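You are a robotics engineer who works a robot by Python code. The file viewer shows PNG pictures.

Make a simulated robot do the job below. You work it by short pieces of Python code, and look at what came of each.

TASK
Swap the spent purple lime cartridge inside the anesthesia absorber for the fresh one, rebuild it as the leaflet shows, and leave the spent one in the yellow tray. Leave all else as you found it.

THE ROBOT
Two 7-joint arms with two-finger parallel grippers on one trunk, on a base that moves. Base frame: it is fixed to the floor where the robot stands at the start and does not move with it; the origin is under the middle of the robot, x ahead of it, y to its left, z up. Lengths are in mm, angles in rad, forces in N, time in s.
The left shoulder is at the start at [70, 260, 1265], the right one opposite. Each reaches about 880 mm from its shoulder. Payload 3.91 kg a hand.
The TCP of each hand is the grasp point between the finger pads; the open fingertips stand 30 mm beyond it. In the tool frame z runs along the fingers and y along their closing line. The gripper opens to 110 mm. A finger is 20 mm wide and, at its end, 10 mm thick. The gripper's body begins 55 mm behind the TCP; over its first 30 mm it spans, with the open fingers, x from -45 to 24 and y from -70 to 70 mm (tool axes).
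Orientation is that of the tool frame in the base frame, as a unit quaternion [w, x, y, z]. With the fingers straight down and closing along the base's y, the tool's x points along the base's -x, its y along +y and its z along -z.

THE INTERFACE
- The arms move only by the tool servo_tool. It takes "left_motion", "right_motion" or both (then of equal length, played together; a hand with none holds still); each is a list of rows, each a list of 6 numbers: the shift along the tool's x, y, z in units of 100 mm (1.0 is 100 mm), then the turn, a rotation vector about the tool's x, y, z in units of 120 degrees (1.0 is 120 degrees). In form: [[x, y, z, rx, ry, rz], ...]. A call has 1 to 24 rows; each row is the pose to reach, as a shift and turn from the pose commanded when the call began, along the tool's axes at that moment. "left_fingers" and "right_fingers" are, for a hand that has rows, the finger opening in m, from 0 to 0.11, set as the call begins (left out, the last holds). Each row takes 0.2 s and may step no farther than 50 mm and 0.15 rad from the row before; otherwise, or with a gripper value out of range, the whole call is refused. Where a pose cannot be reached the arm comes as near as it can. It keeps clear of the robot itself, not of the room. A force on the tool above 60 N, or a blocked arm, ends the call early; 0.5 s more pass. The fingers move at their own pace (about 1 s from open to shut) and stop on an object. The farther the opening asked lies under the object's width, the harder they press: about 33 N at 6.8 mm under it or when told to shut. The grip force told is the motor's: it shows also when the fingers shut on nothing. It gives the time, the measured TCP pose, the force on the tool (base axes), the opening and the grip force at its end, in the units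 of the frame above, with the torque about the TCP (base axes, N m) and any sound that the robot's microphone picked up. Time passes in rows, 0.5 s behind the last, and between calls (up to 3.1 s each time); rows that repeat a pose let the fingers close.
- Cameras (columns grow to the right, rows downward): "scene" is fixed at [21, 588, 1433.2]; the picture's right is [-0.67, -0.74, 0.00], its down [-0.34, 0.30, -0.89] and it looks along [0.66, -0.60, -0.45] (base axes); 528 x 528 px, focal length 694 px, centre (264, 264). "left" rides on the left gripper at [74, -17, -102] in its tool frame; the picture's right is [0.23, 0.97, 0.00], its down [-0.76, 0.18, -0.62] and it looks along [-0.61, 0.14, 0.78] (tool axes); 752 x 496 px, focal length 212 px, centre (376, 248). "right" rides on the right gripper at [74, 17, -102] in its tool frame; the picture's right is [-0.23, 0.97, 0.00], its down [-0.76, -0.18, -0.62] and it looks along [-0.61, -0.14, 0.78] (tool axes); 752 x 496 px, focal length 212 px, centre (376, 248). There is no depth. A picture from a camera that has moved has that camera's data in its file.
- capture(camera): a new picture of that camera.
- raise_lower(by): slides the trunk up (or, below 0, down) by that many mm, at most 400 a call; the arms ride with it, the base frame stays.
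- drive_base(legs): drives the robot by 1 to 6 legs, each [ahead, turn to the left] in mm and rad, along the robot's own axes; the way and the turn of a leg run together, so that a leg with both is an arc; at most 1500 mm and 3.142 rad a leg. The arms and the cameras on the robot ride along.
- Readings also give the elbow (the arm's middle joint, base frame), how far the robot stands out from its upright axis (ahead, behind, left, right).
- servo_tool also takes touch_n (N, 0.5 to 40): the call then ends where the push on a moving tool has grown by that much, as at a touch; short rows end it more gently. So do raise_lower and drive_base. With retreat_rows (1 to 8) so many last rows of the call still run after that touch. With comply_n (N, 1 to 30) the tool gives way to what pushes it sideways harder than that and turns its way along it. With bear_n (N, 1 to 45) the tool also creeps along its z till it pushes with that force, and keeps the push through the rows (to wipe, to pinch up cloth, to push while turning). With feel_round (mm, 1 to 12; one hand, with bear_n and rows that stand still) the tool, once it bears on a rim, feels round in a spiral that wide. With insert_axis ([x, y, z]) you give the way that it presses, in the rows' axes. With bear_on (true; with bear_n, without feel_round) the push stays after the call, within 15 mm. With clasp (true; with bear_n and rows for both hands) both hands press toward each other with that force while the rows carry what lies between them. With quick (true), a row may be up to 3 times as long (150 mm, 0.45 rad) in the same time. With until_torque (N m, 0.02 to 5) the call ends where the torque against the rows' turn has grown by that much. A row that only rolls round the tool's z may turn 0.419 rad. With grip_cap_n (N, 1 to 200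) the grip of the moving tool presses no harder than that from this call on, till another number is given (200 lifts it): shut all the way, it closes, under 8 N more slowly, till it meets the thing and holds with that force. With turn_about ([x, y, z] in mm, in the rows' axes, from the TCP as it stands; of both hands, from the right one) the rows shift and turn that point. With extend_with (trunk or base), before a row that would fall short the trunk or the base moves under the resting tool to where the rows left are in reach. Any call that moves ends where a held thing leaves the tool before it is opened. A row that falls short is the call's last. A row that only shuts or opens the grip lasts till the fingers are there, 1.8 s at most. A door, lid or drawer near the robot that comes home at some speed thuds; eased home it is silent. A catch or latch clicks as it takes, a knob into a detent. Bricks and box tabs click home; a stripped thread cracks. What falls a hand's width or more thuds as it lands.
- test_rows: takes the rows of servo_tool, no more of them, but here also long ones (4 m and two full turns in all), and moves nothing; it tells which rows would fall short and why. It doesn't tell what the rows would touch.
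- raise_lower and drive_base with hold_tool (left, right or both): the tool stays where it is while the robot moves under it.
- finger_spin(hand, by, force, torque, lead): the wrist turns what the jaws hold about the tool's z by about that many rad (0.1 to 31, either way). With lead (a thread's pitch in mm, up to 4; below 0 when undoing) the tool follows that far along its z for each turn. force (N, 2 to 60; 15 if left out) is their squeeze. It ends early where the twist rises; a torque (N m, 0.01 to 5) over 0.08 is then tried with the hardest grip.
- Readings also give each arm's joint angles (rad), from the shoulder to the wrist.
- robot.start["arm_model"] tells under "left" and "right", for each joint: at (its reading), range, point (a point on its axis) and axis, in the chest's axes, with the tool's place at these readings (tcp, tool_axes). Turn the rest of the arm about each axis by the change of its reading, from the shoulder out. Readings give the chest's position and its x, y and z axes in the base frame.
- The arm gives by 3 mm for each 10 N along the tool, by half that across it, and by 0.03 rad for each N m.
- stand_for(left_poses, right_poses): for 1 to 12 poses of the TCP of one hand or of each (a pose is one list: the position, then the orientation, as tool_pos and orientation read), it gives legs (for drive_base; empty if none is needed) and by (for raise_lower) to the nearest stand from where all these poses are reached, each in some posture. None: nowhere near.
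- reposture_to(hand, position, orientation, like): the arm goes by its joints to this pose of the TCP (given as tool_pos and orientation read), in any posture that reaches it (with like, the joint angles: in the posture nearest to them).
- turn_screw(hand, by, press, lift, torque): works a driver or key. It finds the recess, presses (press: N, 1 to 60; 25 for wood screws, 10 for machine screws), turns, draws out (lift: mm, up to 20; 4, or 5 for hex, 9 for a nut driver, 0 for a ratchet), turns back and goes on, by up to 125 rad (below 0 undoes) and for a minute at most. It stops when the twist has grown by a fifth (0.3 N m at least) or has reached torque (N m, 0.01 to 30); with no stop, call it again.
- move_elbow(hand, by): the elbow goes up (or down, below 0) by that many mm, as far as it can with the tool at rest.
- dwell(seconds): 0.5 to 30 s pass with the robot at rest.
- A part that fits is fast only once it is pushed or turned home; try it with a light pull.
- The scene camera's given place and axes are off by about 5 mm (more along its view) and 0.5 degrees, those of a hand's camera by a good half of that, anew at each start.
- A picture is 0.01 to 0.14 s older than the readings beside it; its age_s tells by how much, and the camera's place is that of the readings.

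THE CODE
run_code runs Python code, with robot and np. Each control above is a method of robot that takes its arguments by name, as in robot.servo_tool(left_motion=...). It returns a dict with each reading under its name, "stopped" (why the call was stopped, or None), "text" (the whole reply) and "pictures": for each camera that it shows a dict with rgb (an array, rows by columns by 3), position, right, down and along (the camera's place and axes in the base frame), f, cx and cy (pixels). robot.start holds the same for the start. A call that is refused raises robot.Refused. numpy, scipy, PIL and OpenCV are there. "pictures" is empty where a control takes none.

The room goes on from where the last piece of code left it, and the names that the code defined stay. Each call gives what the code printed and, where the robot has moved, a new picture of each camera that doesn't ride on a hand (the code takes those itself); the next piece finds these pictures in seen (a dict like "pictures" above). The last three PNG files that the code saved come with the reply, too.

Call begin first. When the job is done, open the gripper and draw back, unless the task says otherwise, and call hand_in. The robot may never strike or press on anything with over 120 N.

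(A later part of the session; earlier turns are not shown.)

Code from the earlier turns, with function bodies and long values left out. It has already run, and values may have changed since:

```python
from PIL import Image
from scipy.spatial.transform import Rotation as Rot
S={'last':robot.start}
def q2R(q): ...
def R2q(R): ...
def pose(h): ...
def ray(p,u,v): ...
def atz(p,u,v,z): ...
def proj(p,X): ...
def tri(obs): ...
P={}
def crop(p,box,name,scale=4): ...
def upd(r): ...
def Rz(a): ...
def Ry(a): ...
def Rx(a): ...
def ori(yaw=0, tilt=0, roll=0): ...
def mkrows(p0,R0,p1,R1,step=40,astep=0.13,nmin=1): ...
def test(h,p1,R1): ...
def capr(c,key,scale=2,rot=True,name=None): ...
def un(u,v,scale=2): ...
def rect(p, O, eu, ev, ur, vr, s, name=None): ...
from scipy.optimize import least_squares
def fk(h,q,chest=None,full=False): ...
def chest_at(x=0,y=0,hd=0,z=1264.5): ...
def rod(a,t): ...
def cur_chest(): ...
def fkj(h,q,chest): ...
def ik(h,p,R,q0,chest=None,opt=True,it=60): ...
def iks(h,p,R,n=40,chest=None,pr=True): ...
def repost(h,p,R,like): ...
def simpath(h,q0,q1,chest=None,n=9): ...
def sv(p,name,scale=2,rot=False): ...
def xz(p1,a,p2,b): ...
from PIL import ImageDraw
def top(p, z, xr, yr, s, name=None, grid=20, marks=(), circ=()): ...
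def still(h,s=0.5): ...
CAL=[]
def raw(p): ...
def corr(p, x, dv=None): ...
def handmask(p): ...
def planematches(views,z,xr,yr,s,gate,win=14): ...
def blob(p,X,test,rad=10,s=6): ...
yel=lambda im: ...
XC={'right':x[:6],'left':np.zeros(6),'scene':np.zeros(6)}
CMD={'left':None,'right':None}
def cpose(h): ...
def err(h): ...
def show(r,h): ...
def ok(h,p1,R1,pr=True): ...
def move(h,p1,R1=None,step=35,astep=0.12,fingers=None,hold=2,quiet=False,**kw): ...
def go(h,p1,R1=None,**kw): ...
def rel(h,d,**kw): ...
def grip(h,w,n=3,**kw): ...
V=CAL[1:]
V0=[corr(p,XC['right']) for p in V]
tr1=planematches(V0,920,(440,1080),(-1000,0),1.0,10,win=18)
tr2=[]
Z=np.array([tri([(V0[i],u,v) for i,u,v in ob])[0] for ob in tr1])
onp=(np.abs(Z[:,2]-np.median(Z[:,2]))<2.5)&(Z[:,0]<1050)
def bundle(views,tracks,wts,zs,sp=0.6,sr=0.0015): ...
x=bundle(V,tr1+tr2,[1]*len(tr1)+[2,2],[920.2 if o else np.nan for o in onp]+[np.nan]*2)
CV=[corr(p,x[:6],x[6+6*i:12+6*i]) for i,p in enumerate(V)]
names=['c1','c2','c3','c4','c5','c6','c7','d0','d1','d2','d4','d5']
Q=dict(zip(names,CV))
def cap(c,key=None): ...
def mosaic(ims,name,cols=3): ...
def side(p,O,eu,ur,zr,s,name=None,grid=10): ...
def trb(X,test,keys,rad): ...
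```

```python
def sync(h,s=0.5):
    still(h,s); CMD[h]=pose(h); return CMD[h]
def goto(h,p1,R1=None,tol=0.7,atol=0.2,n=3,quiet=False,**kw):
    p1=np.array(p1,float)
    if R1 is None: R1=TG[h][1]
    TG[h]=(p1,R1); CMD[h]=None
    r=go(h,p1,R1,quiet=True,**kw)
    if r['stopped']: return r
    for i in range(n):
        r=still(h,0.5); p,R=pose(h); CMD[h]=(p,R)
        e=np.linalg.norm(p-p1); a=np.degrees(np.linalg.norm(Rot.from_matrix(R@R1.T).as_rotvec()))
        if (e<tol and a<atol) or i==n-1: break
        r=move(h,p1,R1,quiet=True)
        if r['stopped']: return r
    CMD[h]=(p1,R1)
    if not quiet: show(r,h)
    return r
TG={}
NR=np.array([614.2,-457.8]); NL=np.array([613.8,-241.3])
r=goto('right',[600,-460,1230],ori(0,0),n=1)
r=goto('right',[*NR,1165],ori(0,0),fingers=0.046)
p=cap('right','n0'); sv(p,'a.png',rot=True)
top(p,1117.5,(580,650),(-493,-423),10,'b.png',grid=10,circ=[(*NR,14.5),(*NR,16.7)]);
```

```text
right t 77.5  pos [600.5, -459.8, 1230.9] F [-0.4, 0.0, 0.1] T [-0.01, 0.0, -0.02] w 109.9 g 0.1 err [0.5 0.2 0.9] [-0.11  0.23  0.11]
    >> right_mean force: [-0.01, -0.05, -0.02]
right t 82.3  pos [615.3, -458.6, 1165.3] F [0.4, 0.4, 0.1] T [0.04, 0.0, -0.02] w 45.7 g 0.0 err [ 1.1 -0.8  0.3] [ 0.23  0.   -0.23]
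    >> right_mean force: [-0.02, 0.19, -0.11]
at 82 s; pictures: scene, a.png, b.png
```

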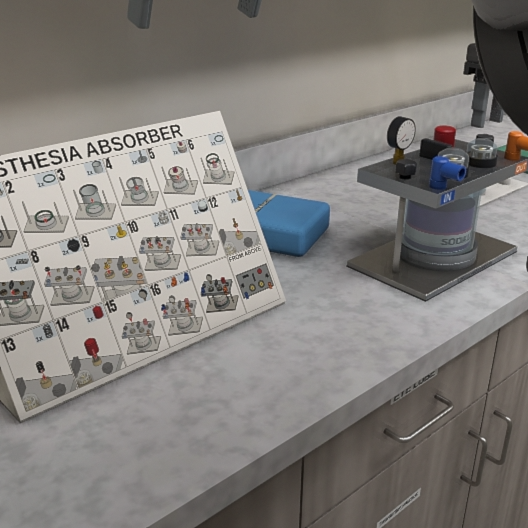

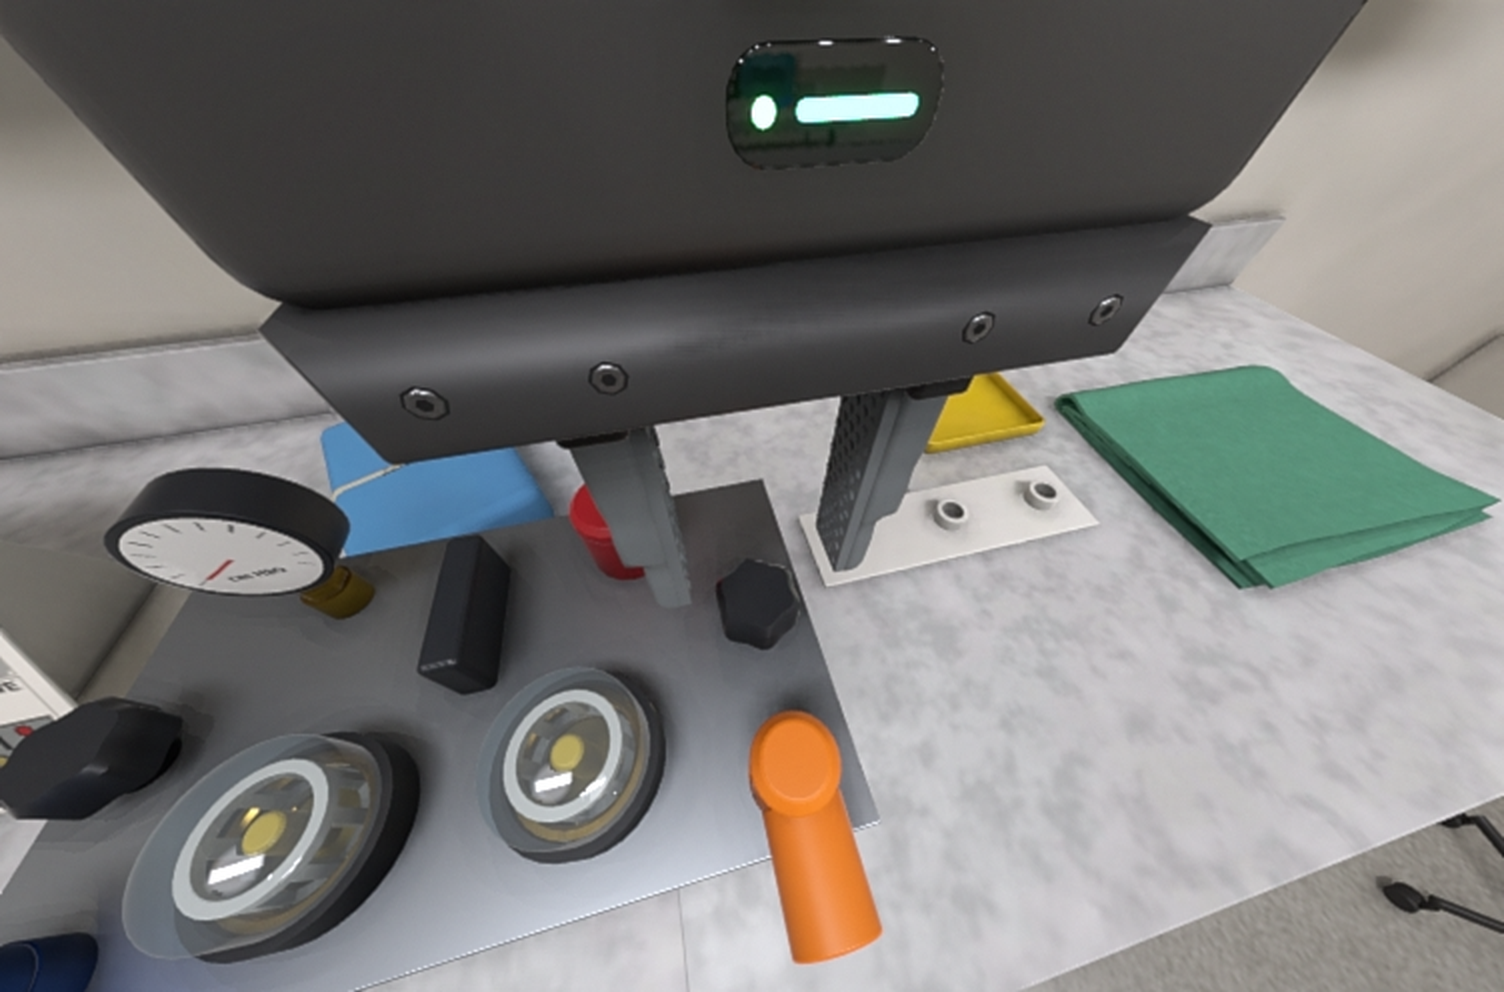

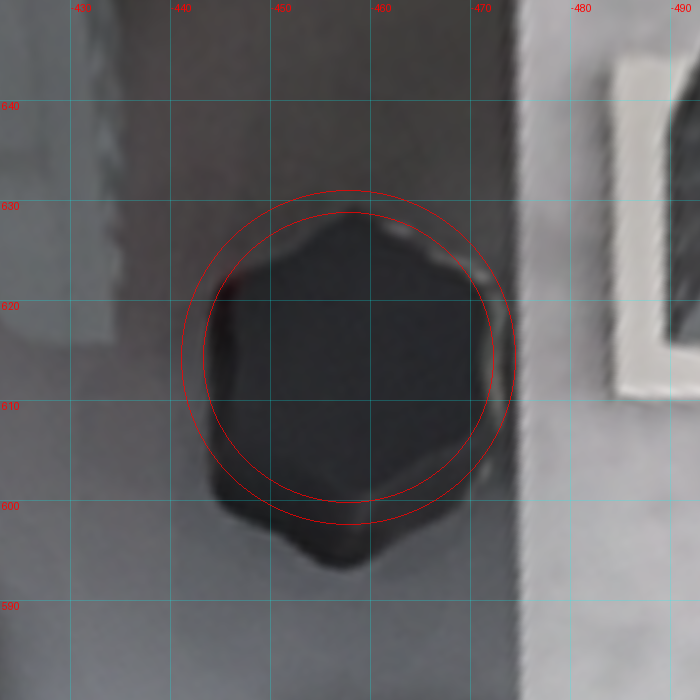

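```python
CMD['right']=(np.array([614.8,-458.0,1165.2]),ori(0,0))
r=go('right',[*NR,1132.5],ori(0,0),step=8,touch_n=4)
p=cap('right','n1'); crop(p,(280,120,480,300),'a.png',5)
r=grip('right',0.0,n=6,grip_cap_n=15)
p=cap('right','n2'); crop(p,(280,120,480,300),'b.png',5)
print(r['text'])
```

```text
right t 84.2  pos [615.4, -456.7, 1131.6] F [-0.2, 0.7, -0.4] T [-0.02, -0.02, -0.01] w 45.7 g 0.1 err [ 1.2  1.1 -0.9] [ 0.23  0.   -0.23]
    >> right_mean force: [0.19, 0.23, 0.06]
right t 86.8  pos [615.8, -456.9, 1132.0] F [-0.4, 0.6, -0.4] T [0.0, 0.0, -0.03] w 31.5 g 12.8 err [ 1.6  0.9 -0.5] [0.23 0.   0.34]
    >> right_mean force: [-0.3, 0.09, 0.0]
t: 86.8
left_tool_pos: [529.2, 198.0, 1388.2]
left_orientation: [0.174, -0.001, 0.985, -0.001]
left_force: [-0.4, 0.4, 1.0]
left_mean force: [0.02, 0.07, 0.1]
left_ft_torque: [0.02, 0.04, 0.0]
left_gripper_width: 110.0
left_grasp_force: 0.1
left_joint angles: [2.744, 0.389, -2.328, 2.239, -0.827, 0.377, -3.011]
left_elbow: [305.3, 385.6, 1726.7]
right_tool_pos: [615.8, -456.9, 1132.0]
right_orientation: [0.0, -0.003, 1.0, 0.002]
right_force: [-0.4, 0.6, -0.4]
right_mean force: [-0.3, 0.09, 0.0]
right_ft_torque: [0.0, 0.0, -0.03]
right_gripper_width: 31.5
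right_grasp_force: 12.8
right_joint angles: [1.909, 0.867, -2.224, 1.536, -1.187, 0.234, 2.206]
right_elbow: [403.6, -535.6, 1476.3]
right joints allow a turn about the tool's z of: [0.873, -5.236]
trunk travel left (down, up): [-916.0, 24.0]
robot x, y, heading: [79.2, 1.4, 0.004]
stands out: [591.0, 284.0, 459.0, 614.0]
chest position: [79.3, -0.8, 1406.8]
chest axes: [[1.0, 0.0002, -0.0001], [-0.0002, 1.0, 0.0], [0.0001, 0.0, 1.0]]
at 87 s; pictures: scene, a.png, b.png
```

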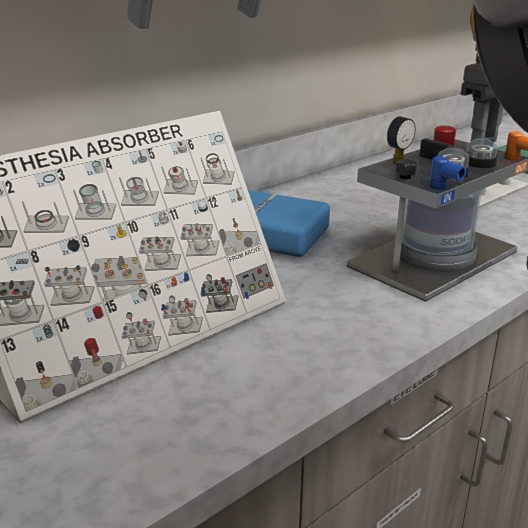

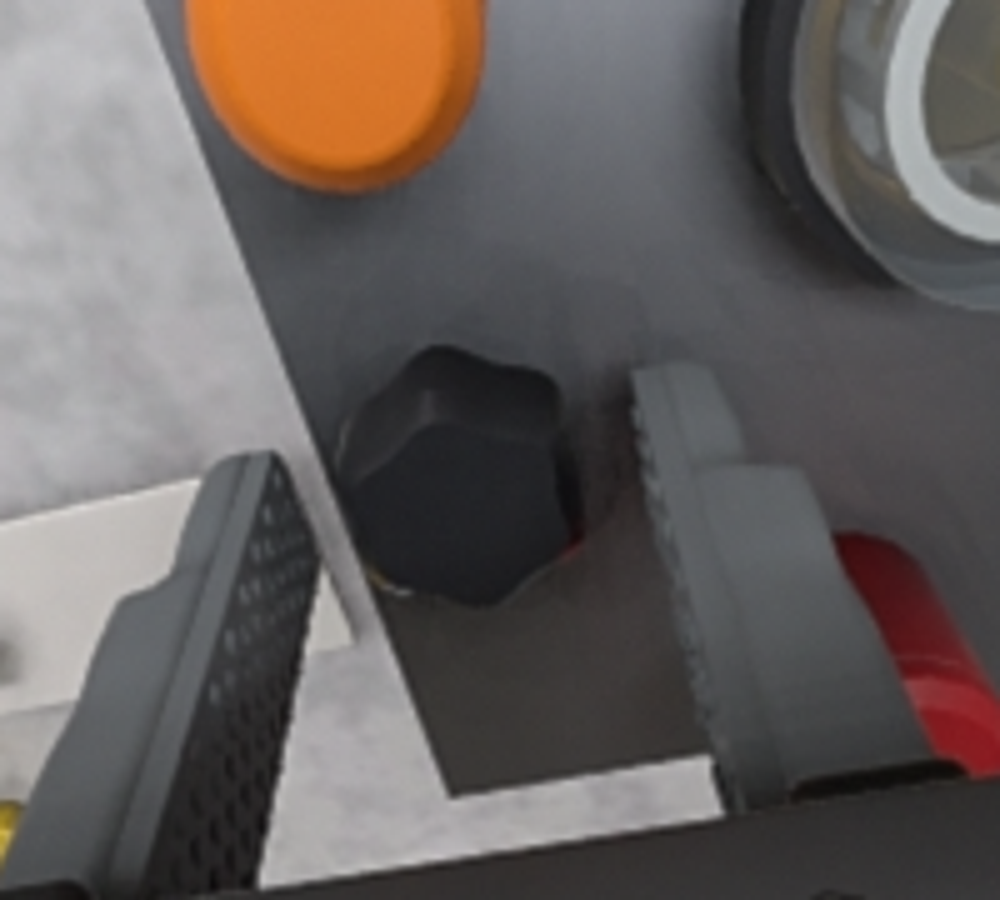

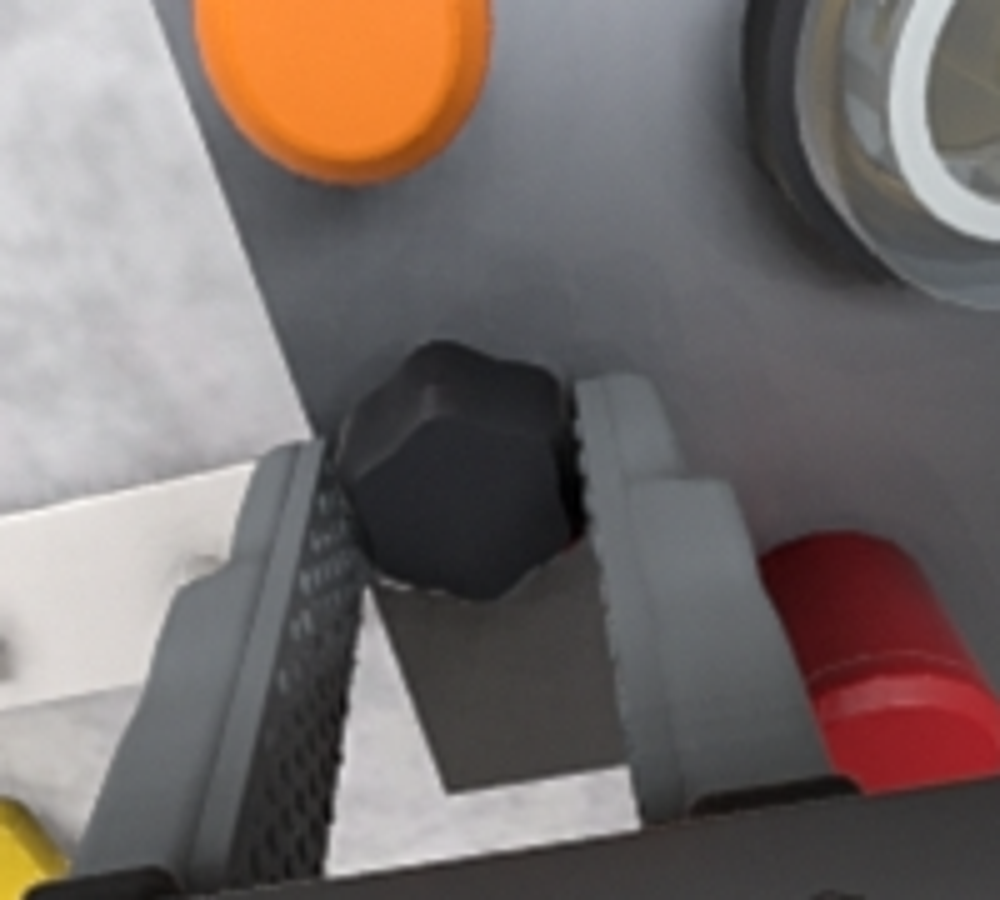

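```python
r=grip('right',0.0,n=3,grip_cap_n=200)
def turn(h,deg,dz=0,astep=0.1,**kw):
    p,R=cpose(h); return move(h,p+[0,0,dz],Rz(deg)@R,astep=astep,**kw)
for d in (2,3,5,10,20):
    r=turn('right',d,until_torque=1.5)
    if r['stopped']: break
p=cap('right','n3'); crop(p,(280,120,480,300),'b.png',5)
```

```text
right t 87.7  pos [615.8, -456.9, 1132.0] F [-1.3, 0.6, 0.2] T [-0.02, 0.0, -0.01] w 31.0 g 31.7 err [ 1.6  0.9 -0.5] [0.23 0.   0.34]
    >> right_mean force: [-0.13, 0.23, 0.56]
right t 88.4  pos [615.8, -456.9, 1132.0] F [-0.5, 1.3, 0.5] T [-0.02, 0.02, -0.1] w 31.0 g 31.6 err [ 1.6  0.9 -0.5] [ 0.23  0.12 -0.28]
    >> right_mean force: [-0.34, 0.92, 0.76]
right t 89.1  pos [615.8, -456.8, 1132.0] F [-0.6, 0.4, 0.9] T [-0.02, -0.03, -0.08] w 31.0 g 31.8 err [ 1.6  1.  -0.5] [ 0.22  0.12 -0.07]
    >> right_mean force: [-0.84, 0.11, 0.29]
right t 89.8  pos [615.8, -456.6, 1132.0] F [0.6, 1.5, -0.4] T [0.02, 0.02, -0.07] w 31.0 g 31.1 err [ 1.6  1.2 -0.5] [0.22 0.13 0.21]
    >> right_mean force: [0.34, 1.87, 0.31]
right t 90.7  pos [615.7, -456.4, 1132.0] F [1.3, 2.2, -0.5] T [0.03, 0.01, -0.09] w 31.0 g 31.9 err [ 1.5  1.4 -0.5] [0.21 0.15 0.04]
    >> right_mean force: [0.46, 3.0, -0.17]
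right t 92.0  pos [615.3, -455.9, 1134.5] F [-0.7, 3.8, 0.2] T [0.02, -0.06, -0.09] w 31.0 g 31.5 err [1.1 1.9 2. ] [0.03 0.25 0.35]
    >> right_mean force: [0.22, 4.23, 0.19]
at 92 s; pictures: scene, b.png
```

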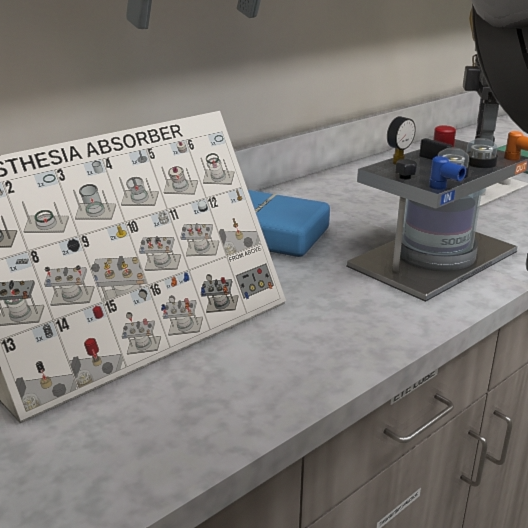

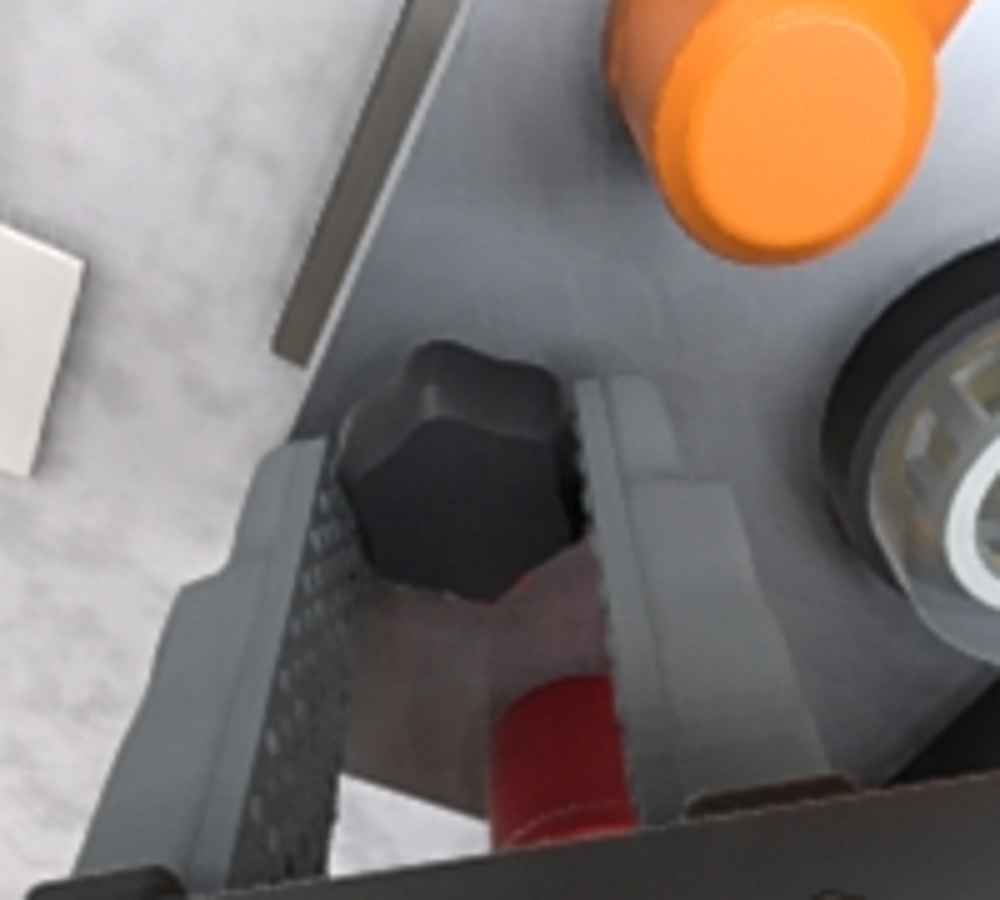

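```python
def MF(r,h='right'): return np.array(r.get(h+'_mean force',r[h+'_force']))
def yawof(h):
    R=cpose(h)[1]; return np.degrees(np.arctan2(-R[1,0],-R[0,0]))
for i in range(6):
    F=MF(S['last']); p,R=cpose('right')
    r=move('right',p+[F[0]*0.15,F[1]*0.15,F[2]*0.25],Rz(40)@R,hold=3,until_torque=0.6)
    print('   yaw',yawof('right'),'cmd',cpose('right')[0])
    if r['stopped']: break
p=cap('right','n4'); crop(p,(280,120,480,300),'b.png',5)
```

```text
right t 93.9  pos [614.5, -456.3, 1133.5] F [-1.6, 2.6, -0.2] T [0.0, -0.07, -0.07] w 31.0 g 31.9 err [0.3 0.9 1. ] [-0.09 -0.07  0.18]
    >> right_mean force: [-1.68, 2.87, 0.03]
   yaw 80.00000000000003 cmd [ 614.233 -457.166 1132.547]
right t 95.8  pos [614.0, -456.8, 1134.4] F [-2.9, 0.8, 1.1] T [0.06, -0.09, -0.01] w 31.0 g 31.6 err [ 0.  -0.1  1.8] [ 0.1  -0.06 -0.  ]
    >> right_mean force: [-3.05, 1.37, 0.33]
   yaw 120.00000000000001 cmd [ 613.981 -456.735 1132.555]
right t 97.7  pos [613.4, -458.2, 1134.1] F [-2.2, 1.2, 0.4] T [0.0, -0.06, -0.03] w 31.0 g 32.2 err [-0.1 -1.7  1.5] [ 0.34 -0.06  0.19]
    >> right_mean force: [-3.46, 0.94, 0.3]
   yaw 160.00000000000006 cmd [ 613.524 -456.53  1132.637]
right t 99.6  pos [612.9, -457.8, 1134.5] F [-2.2, -1.9, 0.9] T [0.2, 0.06, 0.01] w 31.0 g 31.5 err [-0.1 -1.4  1.8] [0.05 0.36 0.04]
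    >> right_mean force: [-2.25, -2.18, 1.02]
   yaw -159.99999999999997 cmd [ 613.005 -456.389 1132.712]
right t 101.5  pos [614.4, -459.4, 1133.4] F [0.5, -3.2, 1.3] T [-0.01, 0.04, -0.02] w 31.0 g 31.3 err [ 1.7 -2.7  0.4] [-0.07  0.36  0.16]
    >> right_mean force: [0.43, -3.53, 1.28]
   yaw -119.99999999999997 cmd [ 612.667 -456.716 1132.967]
right t 103.4  pos [615.0, -459.2, 1135.0] F [2.1, -3.4, 0.1] T [-0.11, 0.13, -0.02] w 31.0 g 31.6 err [ 2.3 -2.   1.7] [-0.28  0.38  0.07]
    >> right_mean force: [2.21, -3.86, -0.62]
   yaw -79.99999999999994 cmd [ 612.732 -457.245 1133.287]
at 103 s; pictures: scene, b.png
```

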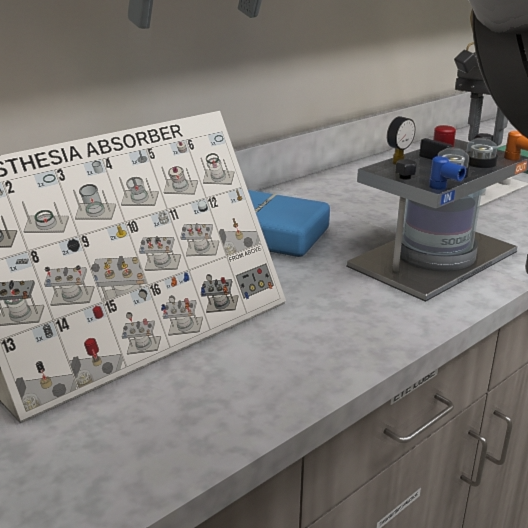

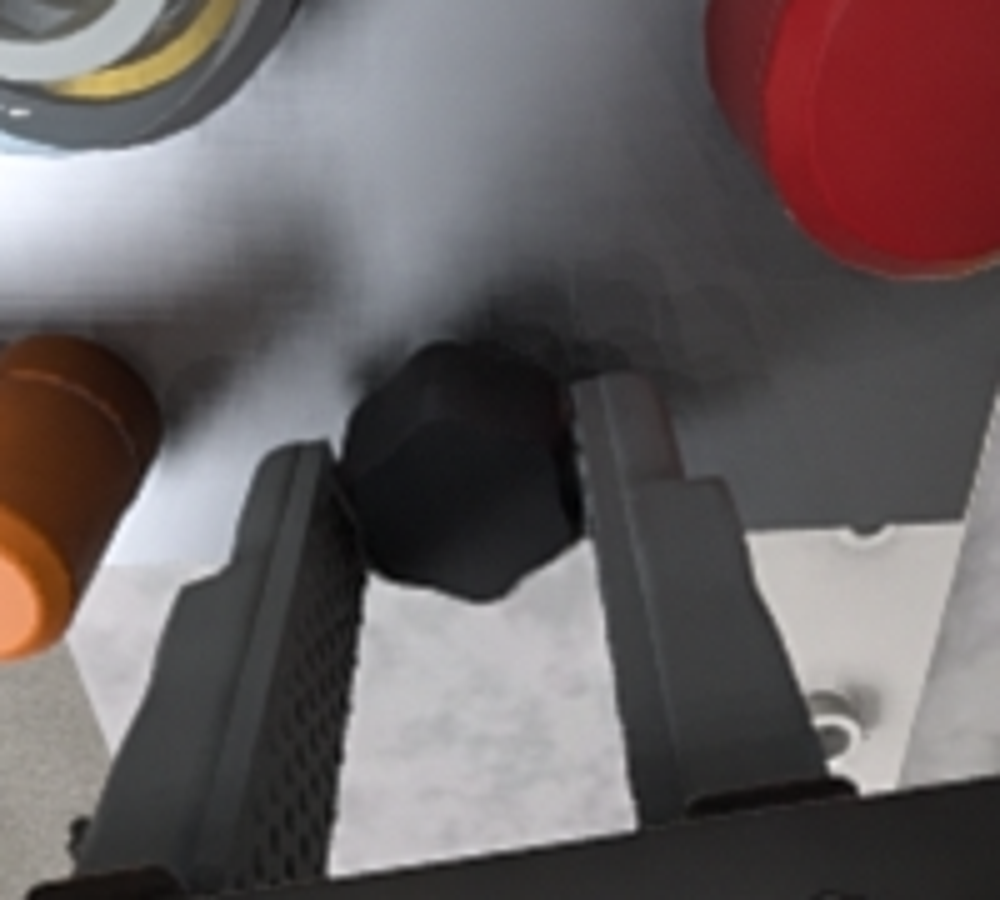

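```python
r=rel('right',[0,0,1.5],hold=3)
r=rel('right',[0,0,-1.5],hold=3)
```

```text
right t 104.3  pos [615.0, -459.2, 1135.0] F [0.7, -4.3, -1.4] T [-0.15, 0.14, -0.06] w 31.0 g 31.8 err [ 2.3 -2.   0.2] [-0.28  0.38  0.07]
    >> right_mean force: [0.87, -3.97, -2.64]
right t 105.2  pos [615.0, -459.2, 1135.0] F [1.1, -5.0, 0.7] T [-0.13, 0.18, -0.01] w 31.0 g 31.4 err [ 2.3 -2.   1.7] [-0.28  0.38  0.07]
    >> right_mean force: [1.55, -4.76, -0.35]
at 105 s; pictures: scene
```

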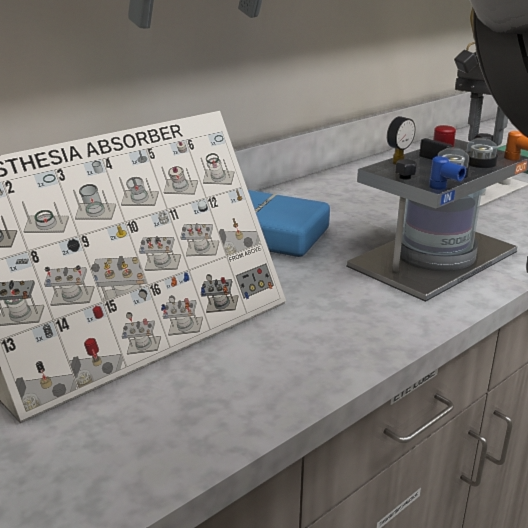

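```python
def yturn(h,y0,y1,p1,astep=0.3,hold=2,**kw):
    # pure roll from current yaw y0 to y1 with shift to p1
    p0,R0=cpose(h); d=R0.T@(np.array(p1,float)-p0)
    n=int(np.ceil(abs(np.radians(y1-y0))/astep)); a=-(y1-y0)/120
    rows=[list(d*(i/n)/100)+[0,0,a*i/n] for i in range(1,n+1)]; rows+=[rows[-1]]*hold
    r=upd(robot.servo_tool(**{h+'_motion':rows},**kw))
    CMD[h]=None if r['stopped'] else (np.array(p1,float),R0@Rz(-(y1-y0)))
    show(r,h); return r
def settle_at(h,p,R,n=1):
    for i in range(n):
        pm,Rm=pose(h); CMD[h]=(pm,Rm); r=move(h,p,R,quiet=True)
    show(r,h); return r
NR=np.array([614.3,-457.7])
r=grip('right',0.040,n=4)
try:
    r=yturn('right',280,-20,cpose('right')[0])
except robot.Refused as ex: print(ex)
print(S['last']['right_joint angles'])
```

```text
right t 107.5  pos [614.8, -459.1, 1135.2] F [0.3, -0.5, 0.4] T [0.03, 0.02, -0.01] w 40.0 g 0.1 err [ 2.1 -1.9  1.9] [-0.44  0.37  0.14]
    >> right_mean force: [0.42, -0.28, -0.32]
right t 111.5  pos [615.0, -458.1, 1134.5] F [0.5, -0.6, -0.4] T [-0.01, -0.01, -0.01] w 40.0 g 0.1 err [ 2.3 -0.9  1.2] [-0.09  0.13 -0.28]
    >> right_mean force: [0.51, 0.04, 0.15]
[1.829, 0.901, -2.053, 1.522, -1.304, 0.171, 2.529]
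at 112 s; pictures: scene
```

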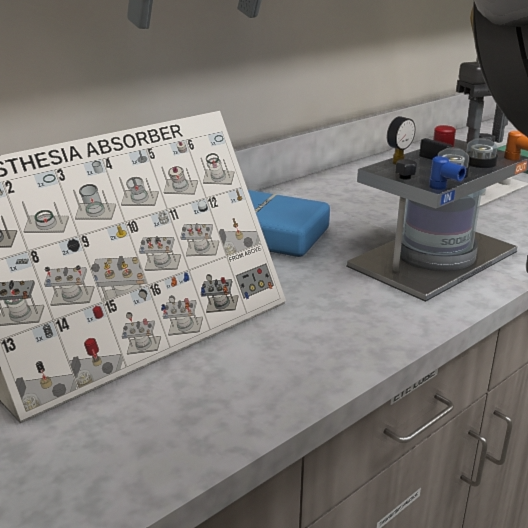

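```python
CMD['right']=(np.array([614.9,-458.3,1134.6]),ori(-20))
r=move('right',[*NR,1134.0],ori(-20))
r=grip('right',0.0,n=4)
r=yturn('right',-20,280,cpose('right')[0]+[0,0,1.25],hold=3,astep=0.26,until_torque=0.6)
r=rel('right',[0,0,2],hold=3)
p=cap('right','n4'); crop(p,(280,120,480,300),'b.png',4)
```

```text
right t 112.2  pos [614.6, -457.1, 1133.5] F [0.2, -0.1, 0.7] T [0.02, 0.01, -0.01] w 40.0 g 0.1 err [ 0.3  0.6 -0.5] [-0.09  0.13 -0.04]
    >> right_mean force: [-0.07, 0.32, -0.35]
right t 113.8  pos [614.2, -457.6, 1133.4] F [-0.9, 0.5, 0.4] T [0.06, 0.02, 0.0] w 31.1 g 33.8 err [-0.1  0.1 -0.6] [ 0.02  0.11 -0.04]
    >> right_mean force: [-0.33, 0.22, -0.02]
right t 118.7  pos [613.1, -456.5, 1135.3] F [2.5, 0.6, -2.4] T [-0.05, 0.03, 0.02] w 31.1 g 32.9 err [-1.2  1.2  0. ] [ 0.09 -0.07  0.23]
    >> right_mean force: [2.02, 0.22, -2.02]
right t 119.6  pos [613.1, -456.5, 1135.3] F [3.5, 0.2, -4.3] T [-0.01, -0.01, 0.03] w 31.1 g 33.1 err [-1.2  1.2 -2. ] [ 0.01 -0.16  0.14]
    >> right_mean force: [2.65, 1.18, -4.05]
at 120 s; pictures: scene, b.png
```

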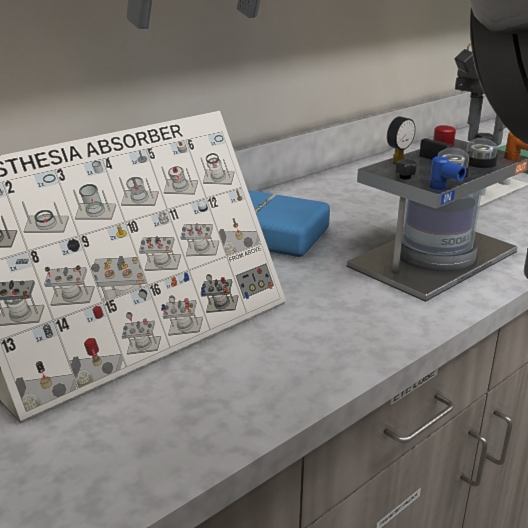

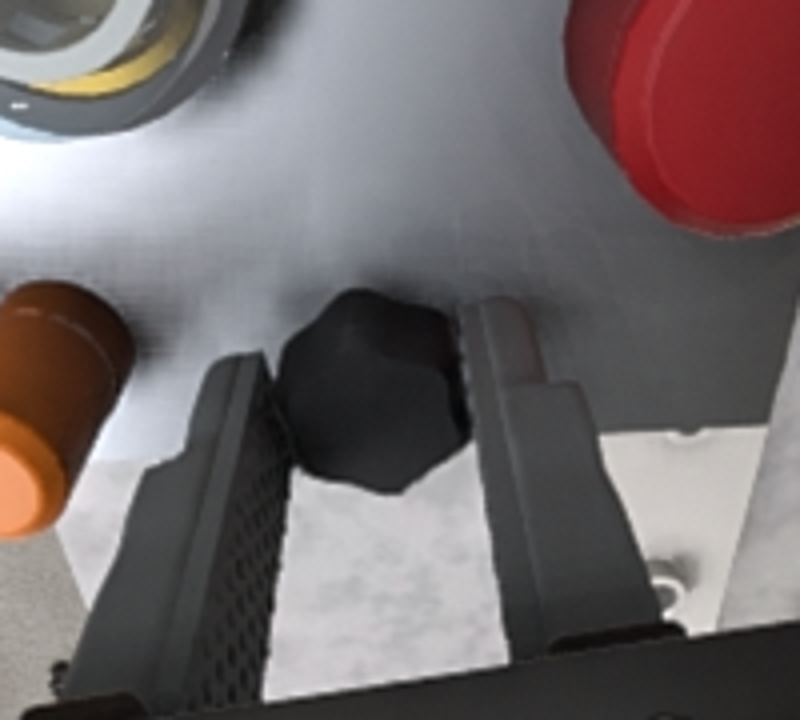

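```python
def undo_stroke(N,z,dz=1.1):
    r=grip('right',0.040,n=3,quiet=True)
    r=yturn('right',280,-20,cpose('right')[0],hold=3,astep=0.35)
    CMD['right']=(pose('right')[0],ori(-20))
    r=move('right',[*N,z],ori(-20),quiet=True)
    r=grip('right',0.0,n=4)
    r=yturn('right',-20,280,cpose('right')[0]+[0,0,dz],hold=3,astep=0.26,until_torque=0.6)
    if r['stopped']: return None
    r=rel('right',[0,0,3],hold=3)
    return MF(r)[2]
r=rel('right',[0,0,-2],quiet=True)
z=1135.0; tot=580
for k in range(3):
    fz=undo_stroke(NR,z); tot+=300; print('== total',tot,'fz',fz)
    if fz is None or fz>-1.5: break
    r=rel('right',[0,0,-3],quiet=True); z+=1.1
p=cap('right','n4'); crop(p,(280,120,480,300),'b.png',4)
```

```text
right t 125.3  pos [613.5, -456.3, 1134.4] F [0.3, 0.2, -0.2] T [-0.03, -0.03, 0.0] w 40.2 g 0.0 err [-0.8  1.4 -0.8] [-0.09  0.13  0.19]
    >> right_mean force: [-0.08, 0.21, -0.03]
right t 127.7  pos [614.3, -457.7, 1136.8] F [0.9, 1.6, -0.1] T [0.08, -0.02, -0.01] w 30.8 g 32.8 err [0.  0.  1.8] [0.25 0.07 0.3 ]
    >> right_mean force: [0.37, 1.2, 0.3]
right t 132.6  pos [614.1, -456.7, 1136.8] F [1.5, 1.8, 0.4] T [0.05, 0.01, 0.0] w 30.8 g 32.7 err [-0.2  1.   0.7] [ 0.    0.   -0.02]
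    >> right_mean force: [1.09, 2.07, 0.43]
right t 133.5  pos [614.1, -456.7, 1136.8] F [2.6, 3.6, -7.0] T [0.04, -0.08, -0.02] w 30.8 g 32.7 err [-0.2  1.  -2.3] [ 0.16  0.01 -0.02]
    >> right_mean force: [1.41, 4.19, -5.73]
== total 880 fz -5.73
right t 139.4  pos [614.4, -458.5, 1136.7] F [0.6, 1.0, -1.1] T [0.0, 0.02, 0.0] w 40.1 g 0.1 err [ 0.1 -0.8  0.6] [0.02 0.11 0.08]
    >> right_mean force: [-0.21, 0.26, 0.0]
right t 141.7  pos [613.7, -457.1, 1136.6] F [0.1, -0.7, 0.2] T [-0.01, -0.02, 0.0] w 31.0 g 32.8 err [-0.6  0.6  0.5] [0.02 0.11 0.19]
    >> right_mean force: [-0.22, -0.58, 0.55]
right t 146.6  pos [614.5, -456.8, 1138.0] F [0.5, 1.3, 0.2] T [-0.01, 0.02, 0.0] w 31.0 g 33.4 err [0.2 0.9 0.8] [-0.16 -0.01  0.14]
    >> right_mean force: [1.13, 0.17, 1.01]
right t 147.5  pos [614.6, -456.8, 1138.0] F [0.8, 2.3, -6.6] T [-0.03, -0.05, -0.03] w 31.0 g 33.3 err [ 0.3  0.9 -2.2] [-0.09  0.07  0.14]
    >> right_mean force: [0.49, 3.1, -6.42]
== total 1180 fz -6.42
right t 153.1  pos [612.6, -456.8, 1138.4] F [-0.7, 0.4, 0.0] T [-0.02, 0.0, 0.0] w 39.9 g 0.1 err [-1.7  0.9  1.2] [-0.11  0.02  0.08]
    >> right_mean force: [0.1, 0.14, -0.17]
right t 155.2  pos [616.6, -458.2, 1136.2] F [-0.4, 0.1, -0.4] T [0.0, -0.01, 0.02] w 31.1 g 32.6 err [ 2.3 -0.5 -1. ] [-0.11  0.02  0.08]
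    >> right_mean force: [0.02, -0.07, 0.21]
right t 160.1  pos [616.0, -459.8, 1136.6] F [-0.3, -4.3, 2.0] T [-0.16, -0.03, 0.01] w 31.1 g 32.9 err [ 1.7 -2.1 -1.7] [-0.34  0.13  0.55]
    >> right_mean force: [-0.74, -3.45, 0.9]
right t 161.0  pos [614.8, -459.0, 1139.0] F [0.2, -2.0, -1.2] T [-0.08, 0.0, 0.02] w 31.1 g 33.1 err [ 0.5 -1.3 -2.3] [-0.18  0.15  0.3 ]
    >> right_mean force: [0.12, -2.35, -0.95]
== total 1480 fz -0.95
at 161 s; pictures: scene, b.png
```

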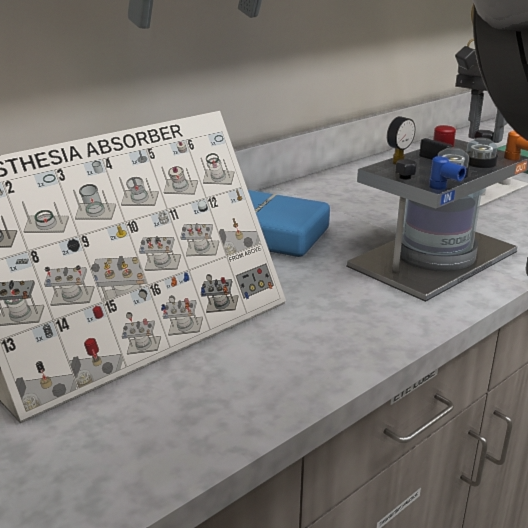

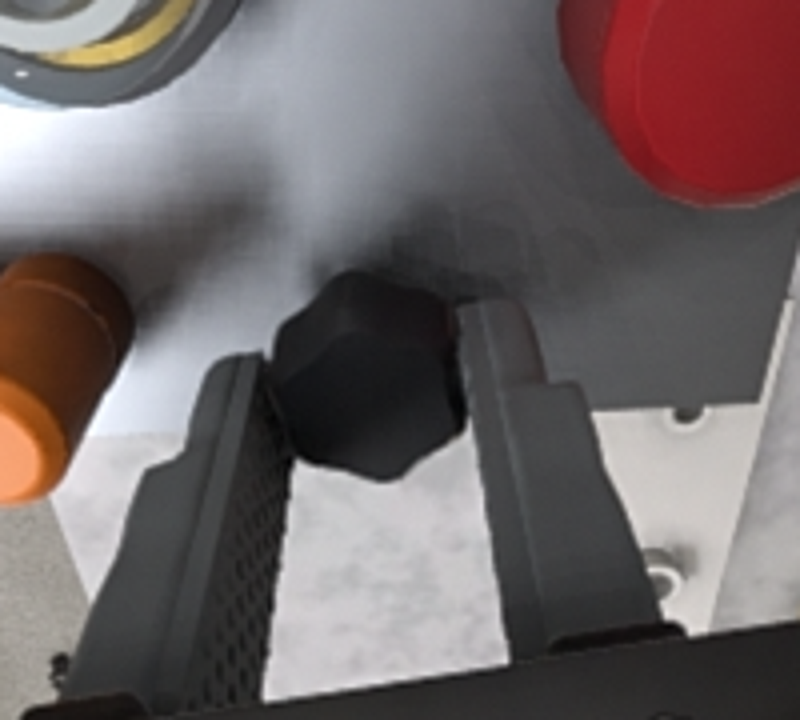

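```python
r=rel('right',[0,-0.3,3],hold=3)
if MF(r)[2]>-3:
    r=rel('right',[0,0,25],step=3,touch_n=5)
    p=cap('right','n5'); sv(p,'a.png')
```

```text
right t 161.9  pos [615.6, -459.3, 1141.6] F [-0.4, -3.8, -1.9] T [-0.12, 0.01, 0.01] w 31.1 g 33.0 err [ 1.3 -1.3 -2.7] [-0.18  0.15  0.23]
    >> right_mean force: [-0.46, -2.64, -1.13]
right t 164.3  pos [615.0, -458.1, 1168.2] F [-0.4, 0.2, 0.1] T [-0.01, -0.01, 0.0] w 31.1 g 33.3 err [ 0.7 -0.1 -1.1] [-0.09  0.07  0.23]
    >> right_mean force: [-0.09, 0.17, 0.16]
at 164 s; pictures: scene, a.png
```

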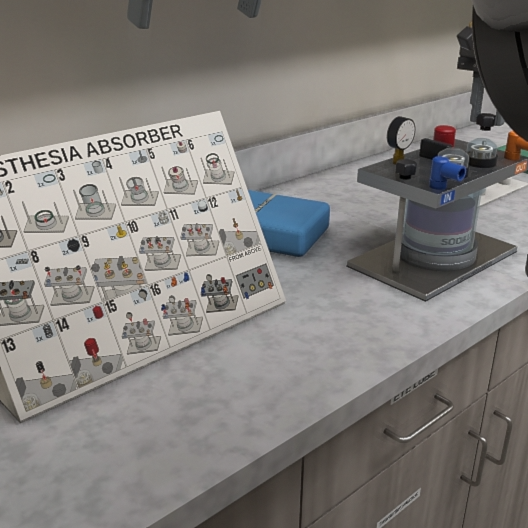

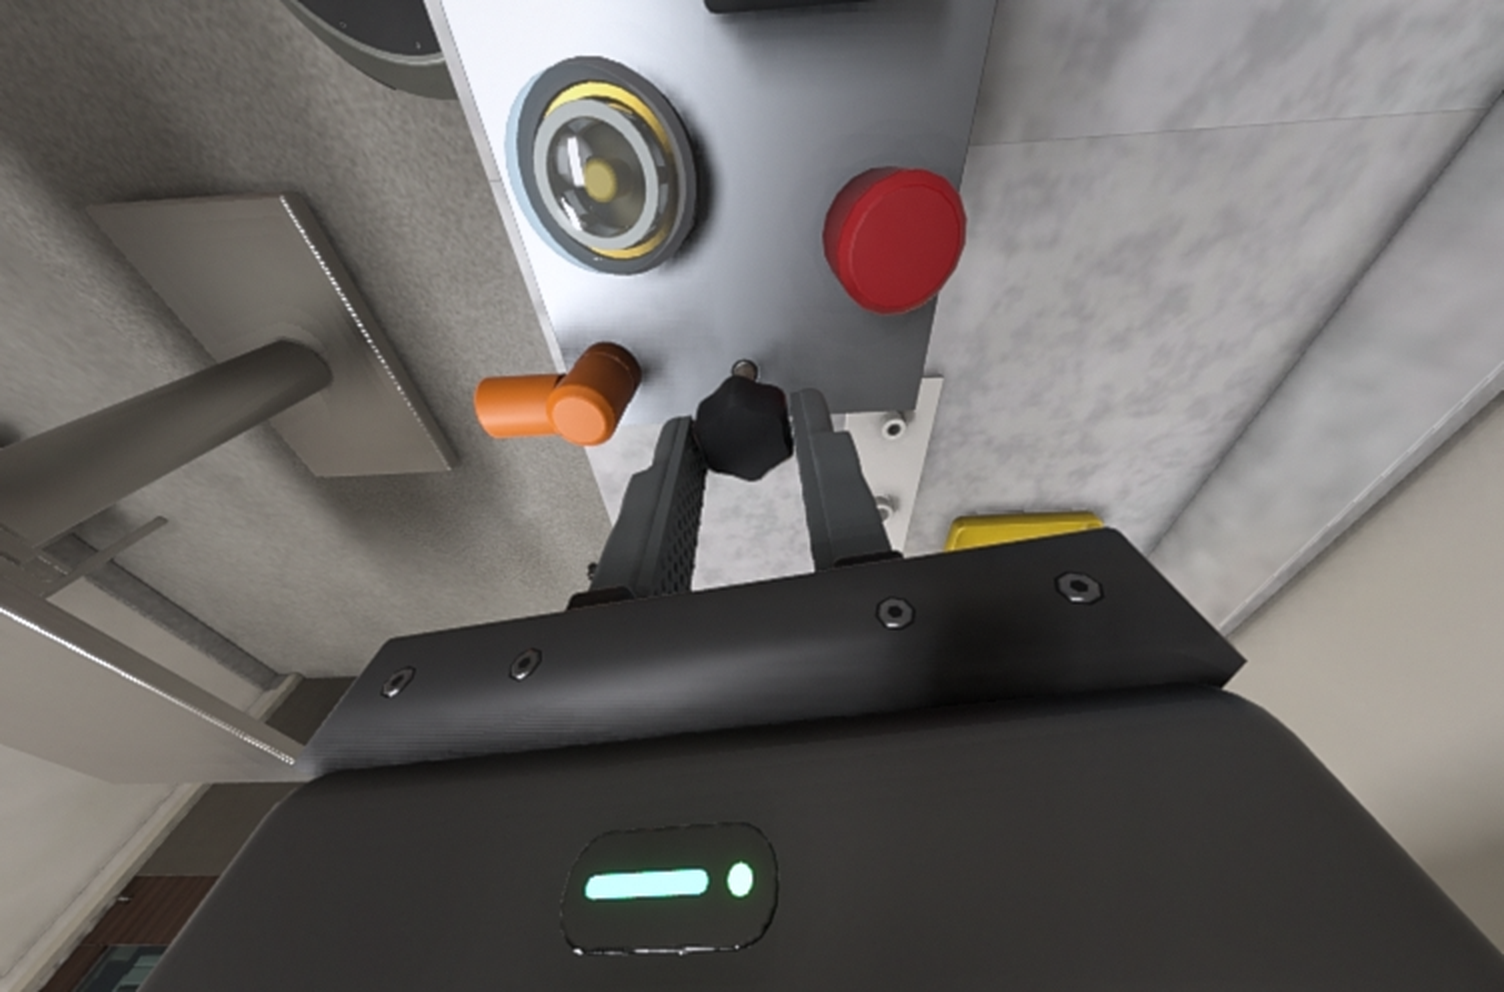

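```python
r=rel('right',[0,0,50])
r=yturn('right',280,0,[580,-560,1218],astep=0.25)
r=upd(robot.raise_lower(by=-60)); CMD['right']=None; CMD['left']=None; show(r,'right')
r=go('right',[540,-610,1130],ori(0))
r=goto('right',[540,-610,972],ori(0),n=2)
r=move('right',[540,-610,950],ori(0),step=1.5,touch_n=2)
r=still('right'); show(r,'right')
p=cap('right','n6'); crop(p,(280,120,480,300),'b.png',4)
```

```text
right t 165.6  pos [616.2, -459.2, 1218.2] F [-0.2, -0.9, -0.5] T [0.02, 0.0, -0.02] w 31.1 g 33.1 err [ 1.9 -1.2 -1.1] [-0.09  0.07  0.23]
    >> right_mean force: [0.02, 0.26, -0.13]
Traceback (most recent call last):
  File "code33", line 3, in <module>
    r=yturn('right',280,0,[580,-560,1218],astep=0.25)
  File "code29", line 7, in yturn
    r=upd(robot.servo_tool(**{h+'_motion':rows},**kw))
          ~~~~~~~~~~~~~~~~^^^^^^^^^^^^^^^^^^^^^^^^^^^
Refused: row 1 steps farther than a row can; nothing moved
at 166 s; pictures: scene
```

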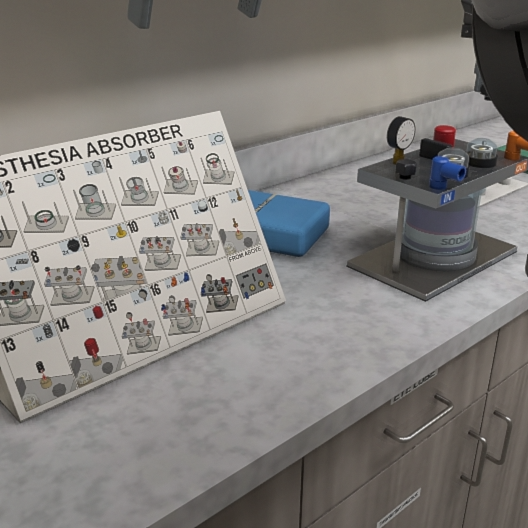

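```python
r=yturn('right',280,0,cpose('right')[0],astep=0.25)
r=go('right',[560,-600,1218],ori(0))
r=upd(robot.raise_lower(by=-60)); CMD['right']=None; CMD['left']=None; show(r,'right')
r=go('right',[540,-610,1130],ori(0))
r=goto('right',[540,-610,972],ori(0),n=2)
r=move('right',[540,-610,950],ori(0),step=1.5,touch_n=2)
r=still('right'); show(r,'right')
p=cap('right','n6'); crop(p,(280,120,480,300),'b.png',4)
```

```text
right t 170.0  pos [616.3, -459.6, 1218.0] F [0.4, -1.0, 0.1] T [-0.01, -0.01, 0.02] w 31.1 g 33.2 err [ 2.  -1.6 -1.3] [-0.11 -0.11  0.11]
    >> right_mean force: [0.39, -0.04, -0.15]
right t 171.9  pos [561.1, -601.9, 1215.4] F [0.0, -0.2, -0.3] T [0.03, 0.02, -0.02] w 31.1 g 32.5 err [ 1.1 -1.9 -2.6] [-0.11 -0.11  0.23]
    >> right_mean force: [0.08, -0.34, -0.26]
right t 173.2  pos [559.9, -600.8, 1158.0] F [0.0, 0.2, -0.7] T [0.0, 0.0, -0.01] w 31.1 g 32.6 
right t 174.8  pos [543.1, -609.9, 1130.9] F [-0.1, 0.8, -0.2] T [-0.01, 0.0, 0.05] w 31.1 g 33.3 err [3.1 0.1 0.9] [ 0.11 -0.    0.  ]
    >> right_mean force: [-0.26, -0.16, -0.44]
right t 178.7  pos [541.3, -609.8, 970.5] F [-0.3, 0.1, 0.4] T [-0.02, 0.0, -0.01] w 31.1 g 33.6 err [ 1.3  0.2 -1.5] [-0.34  0.46 -0.11]
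    >> right_mean force: [-0.13, 0.23, 0.19]
right t 181.0 STOP: stopped in row 9 (right hand): the force on the tool changed by as much as was asked; the commanded pose now l pos [540.0, -609.9, 961.9] F [-0.4, 0.9, 1.3] T [0.01, -0.01, 0.01] w 31.1 g 32.8 
right t 181.5  pos [539.6, -609.4, 961.9] F [0.2, -0.6, 0.2] T [0.01, -0.02, 0.0] w 31.1 g 32.9 
    >> right_mean force: [0.37, 0.16, 0.55]
at 182 s; pictures: scene, b.png
```

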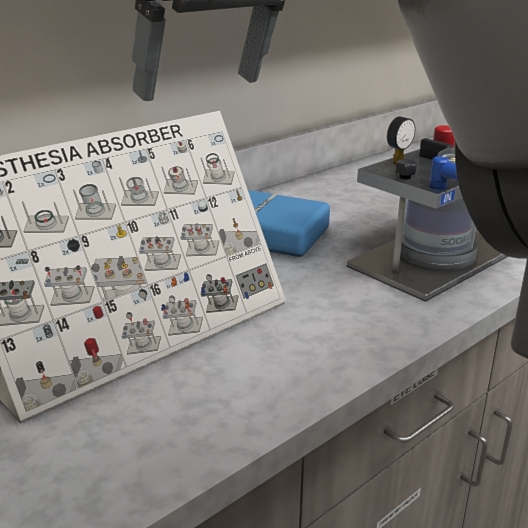

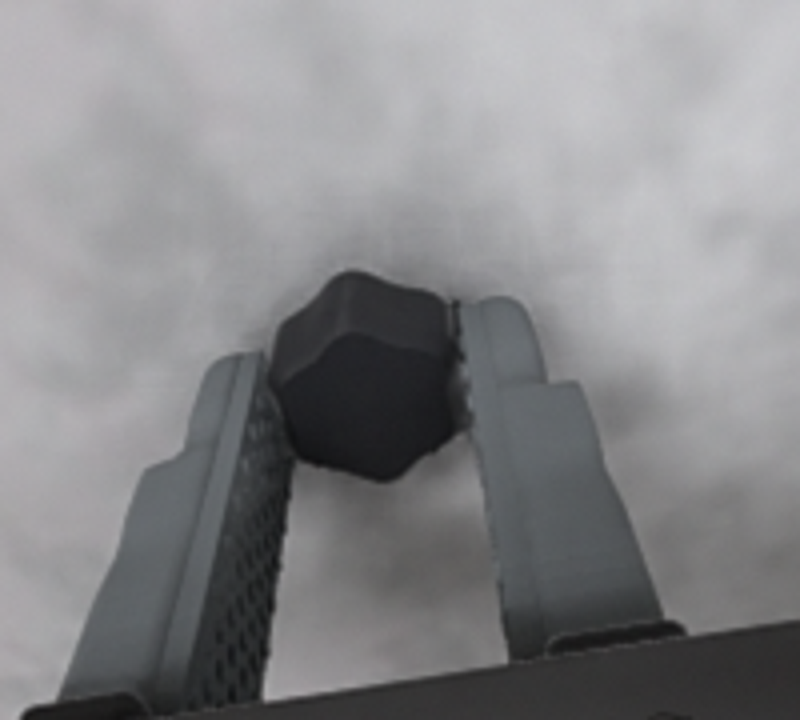

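```python
r=rel('right',[0,0,-1],hold=3)
if MF(r)[2]>1.2:
    r=rel('right',[0,0,0.6],hold=2,quiet=True)
    r=grip('right',0.046,n=4)
    r=rel('right',[0,0,45],step=15)
    still('right'); p=cap('right','n7'); top(p,947,(505,575),(-645,-575),8,'b.png',grid=10)
```

```text
right t 182.9  pos [539.3, -609.5, 960.0] F [0.4, -0.9, 0.3] T [-0.01, -0.03, 0.01] w 31.1 g 32.7 err [-0.2 -0.1 -0.9] [0. 0. 0.]
    >> right_mean force: [0.51, -0.31, 0.82]
at 183 s; pictures: scene
```

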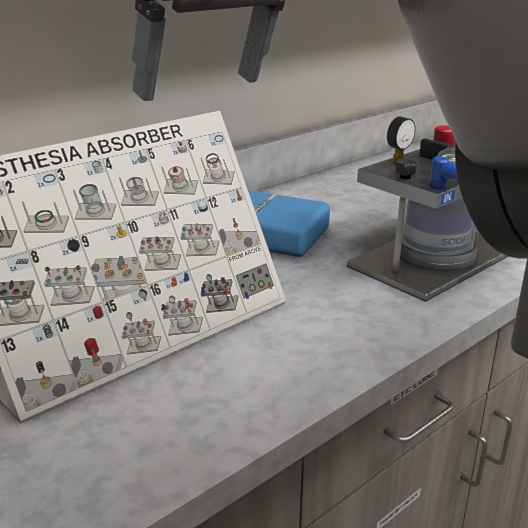

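```python
def seat(h,thr=2.0,d=1.0,n=8,f0=0):
    for i in range(n):
        r=rel(h,[0,0,-d],hold=3)
        if MF(r,h)[2]-f0>thr: return True
    return False
if seat('right'):
    r=rel('right',[0,0,0.6],hold=2,quiet=True)
    r=grip('right',0.046,n=4)
    r=rel('right',[0,0,45],step=15)
    still('right'); p=cap('right','n7'); top(p,946,(505,575),(-645,-575),8,'b.png',grid=10)
```

```text
right t 183.8  pos [539.3, -609.4, 960.0] F [0.3, -0.9, 3.4] T [-0.01, -0.04, 0.02] w 31.1 g 33.3 err [-0.2  0.   0.1] [-0.12 -0.23  0.  ]
    >> right_mean force: [-0.01, -0.01, 2.67]
right t 186.1  pos [541.2, -609.1, 960.8] F [-1.0, 0.6, 0.2] T [0.0, 0.0, -0.02] w 46.1 g 0.0 err [1.7 0.3 0.3] [ 0.   -0.23  0.23]
    >> right_mean force: [-0.03, -0.08, 0.68]
right t 187.5  pos [541.1, -609.8, 1005.8] F [-0.3, -0.3, -0.3] T [-0.01, 0.01, 0.01] w 46.1 g 0.1 err [ 1.6 -0.4  0.3] [ 0.   -0.23  0.23]
    >> right_mean force: [0.19, 0.18, 0.05]
at 188 s; pictures: scene, b.png
```

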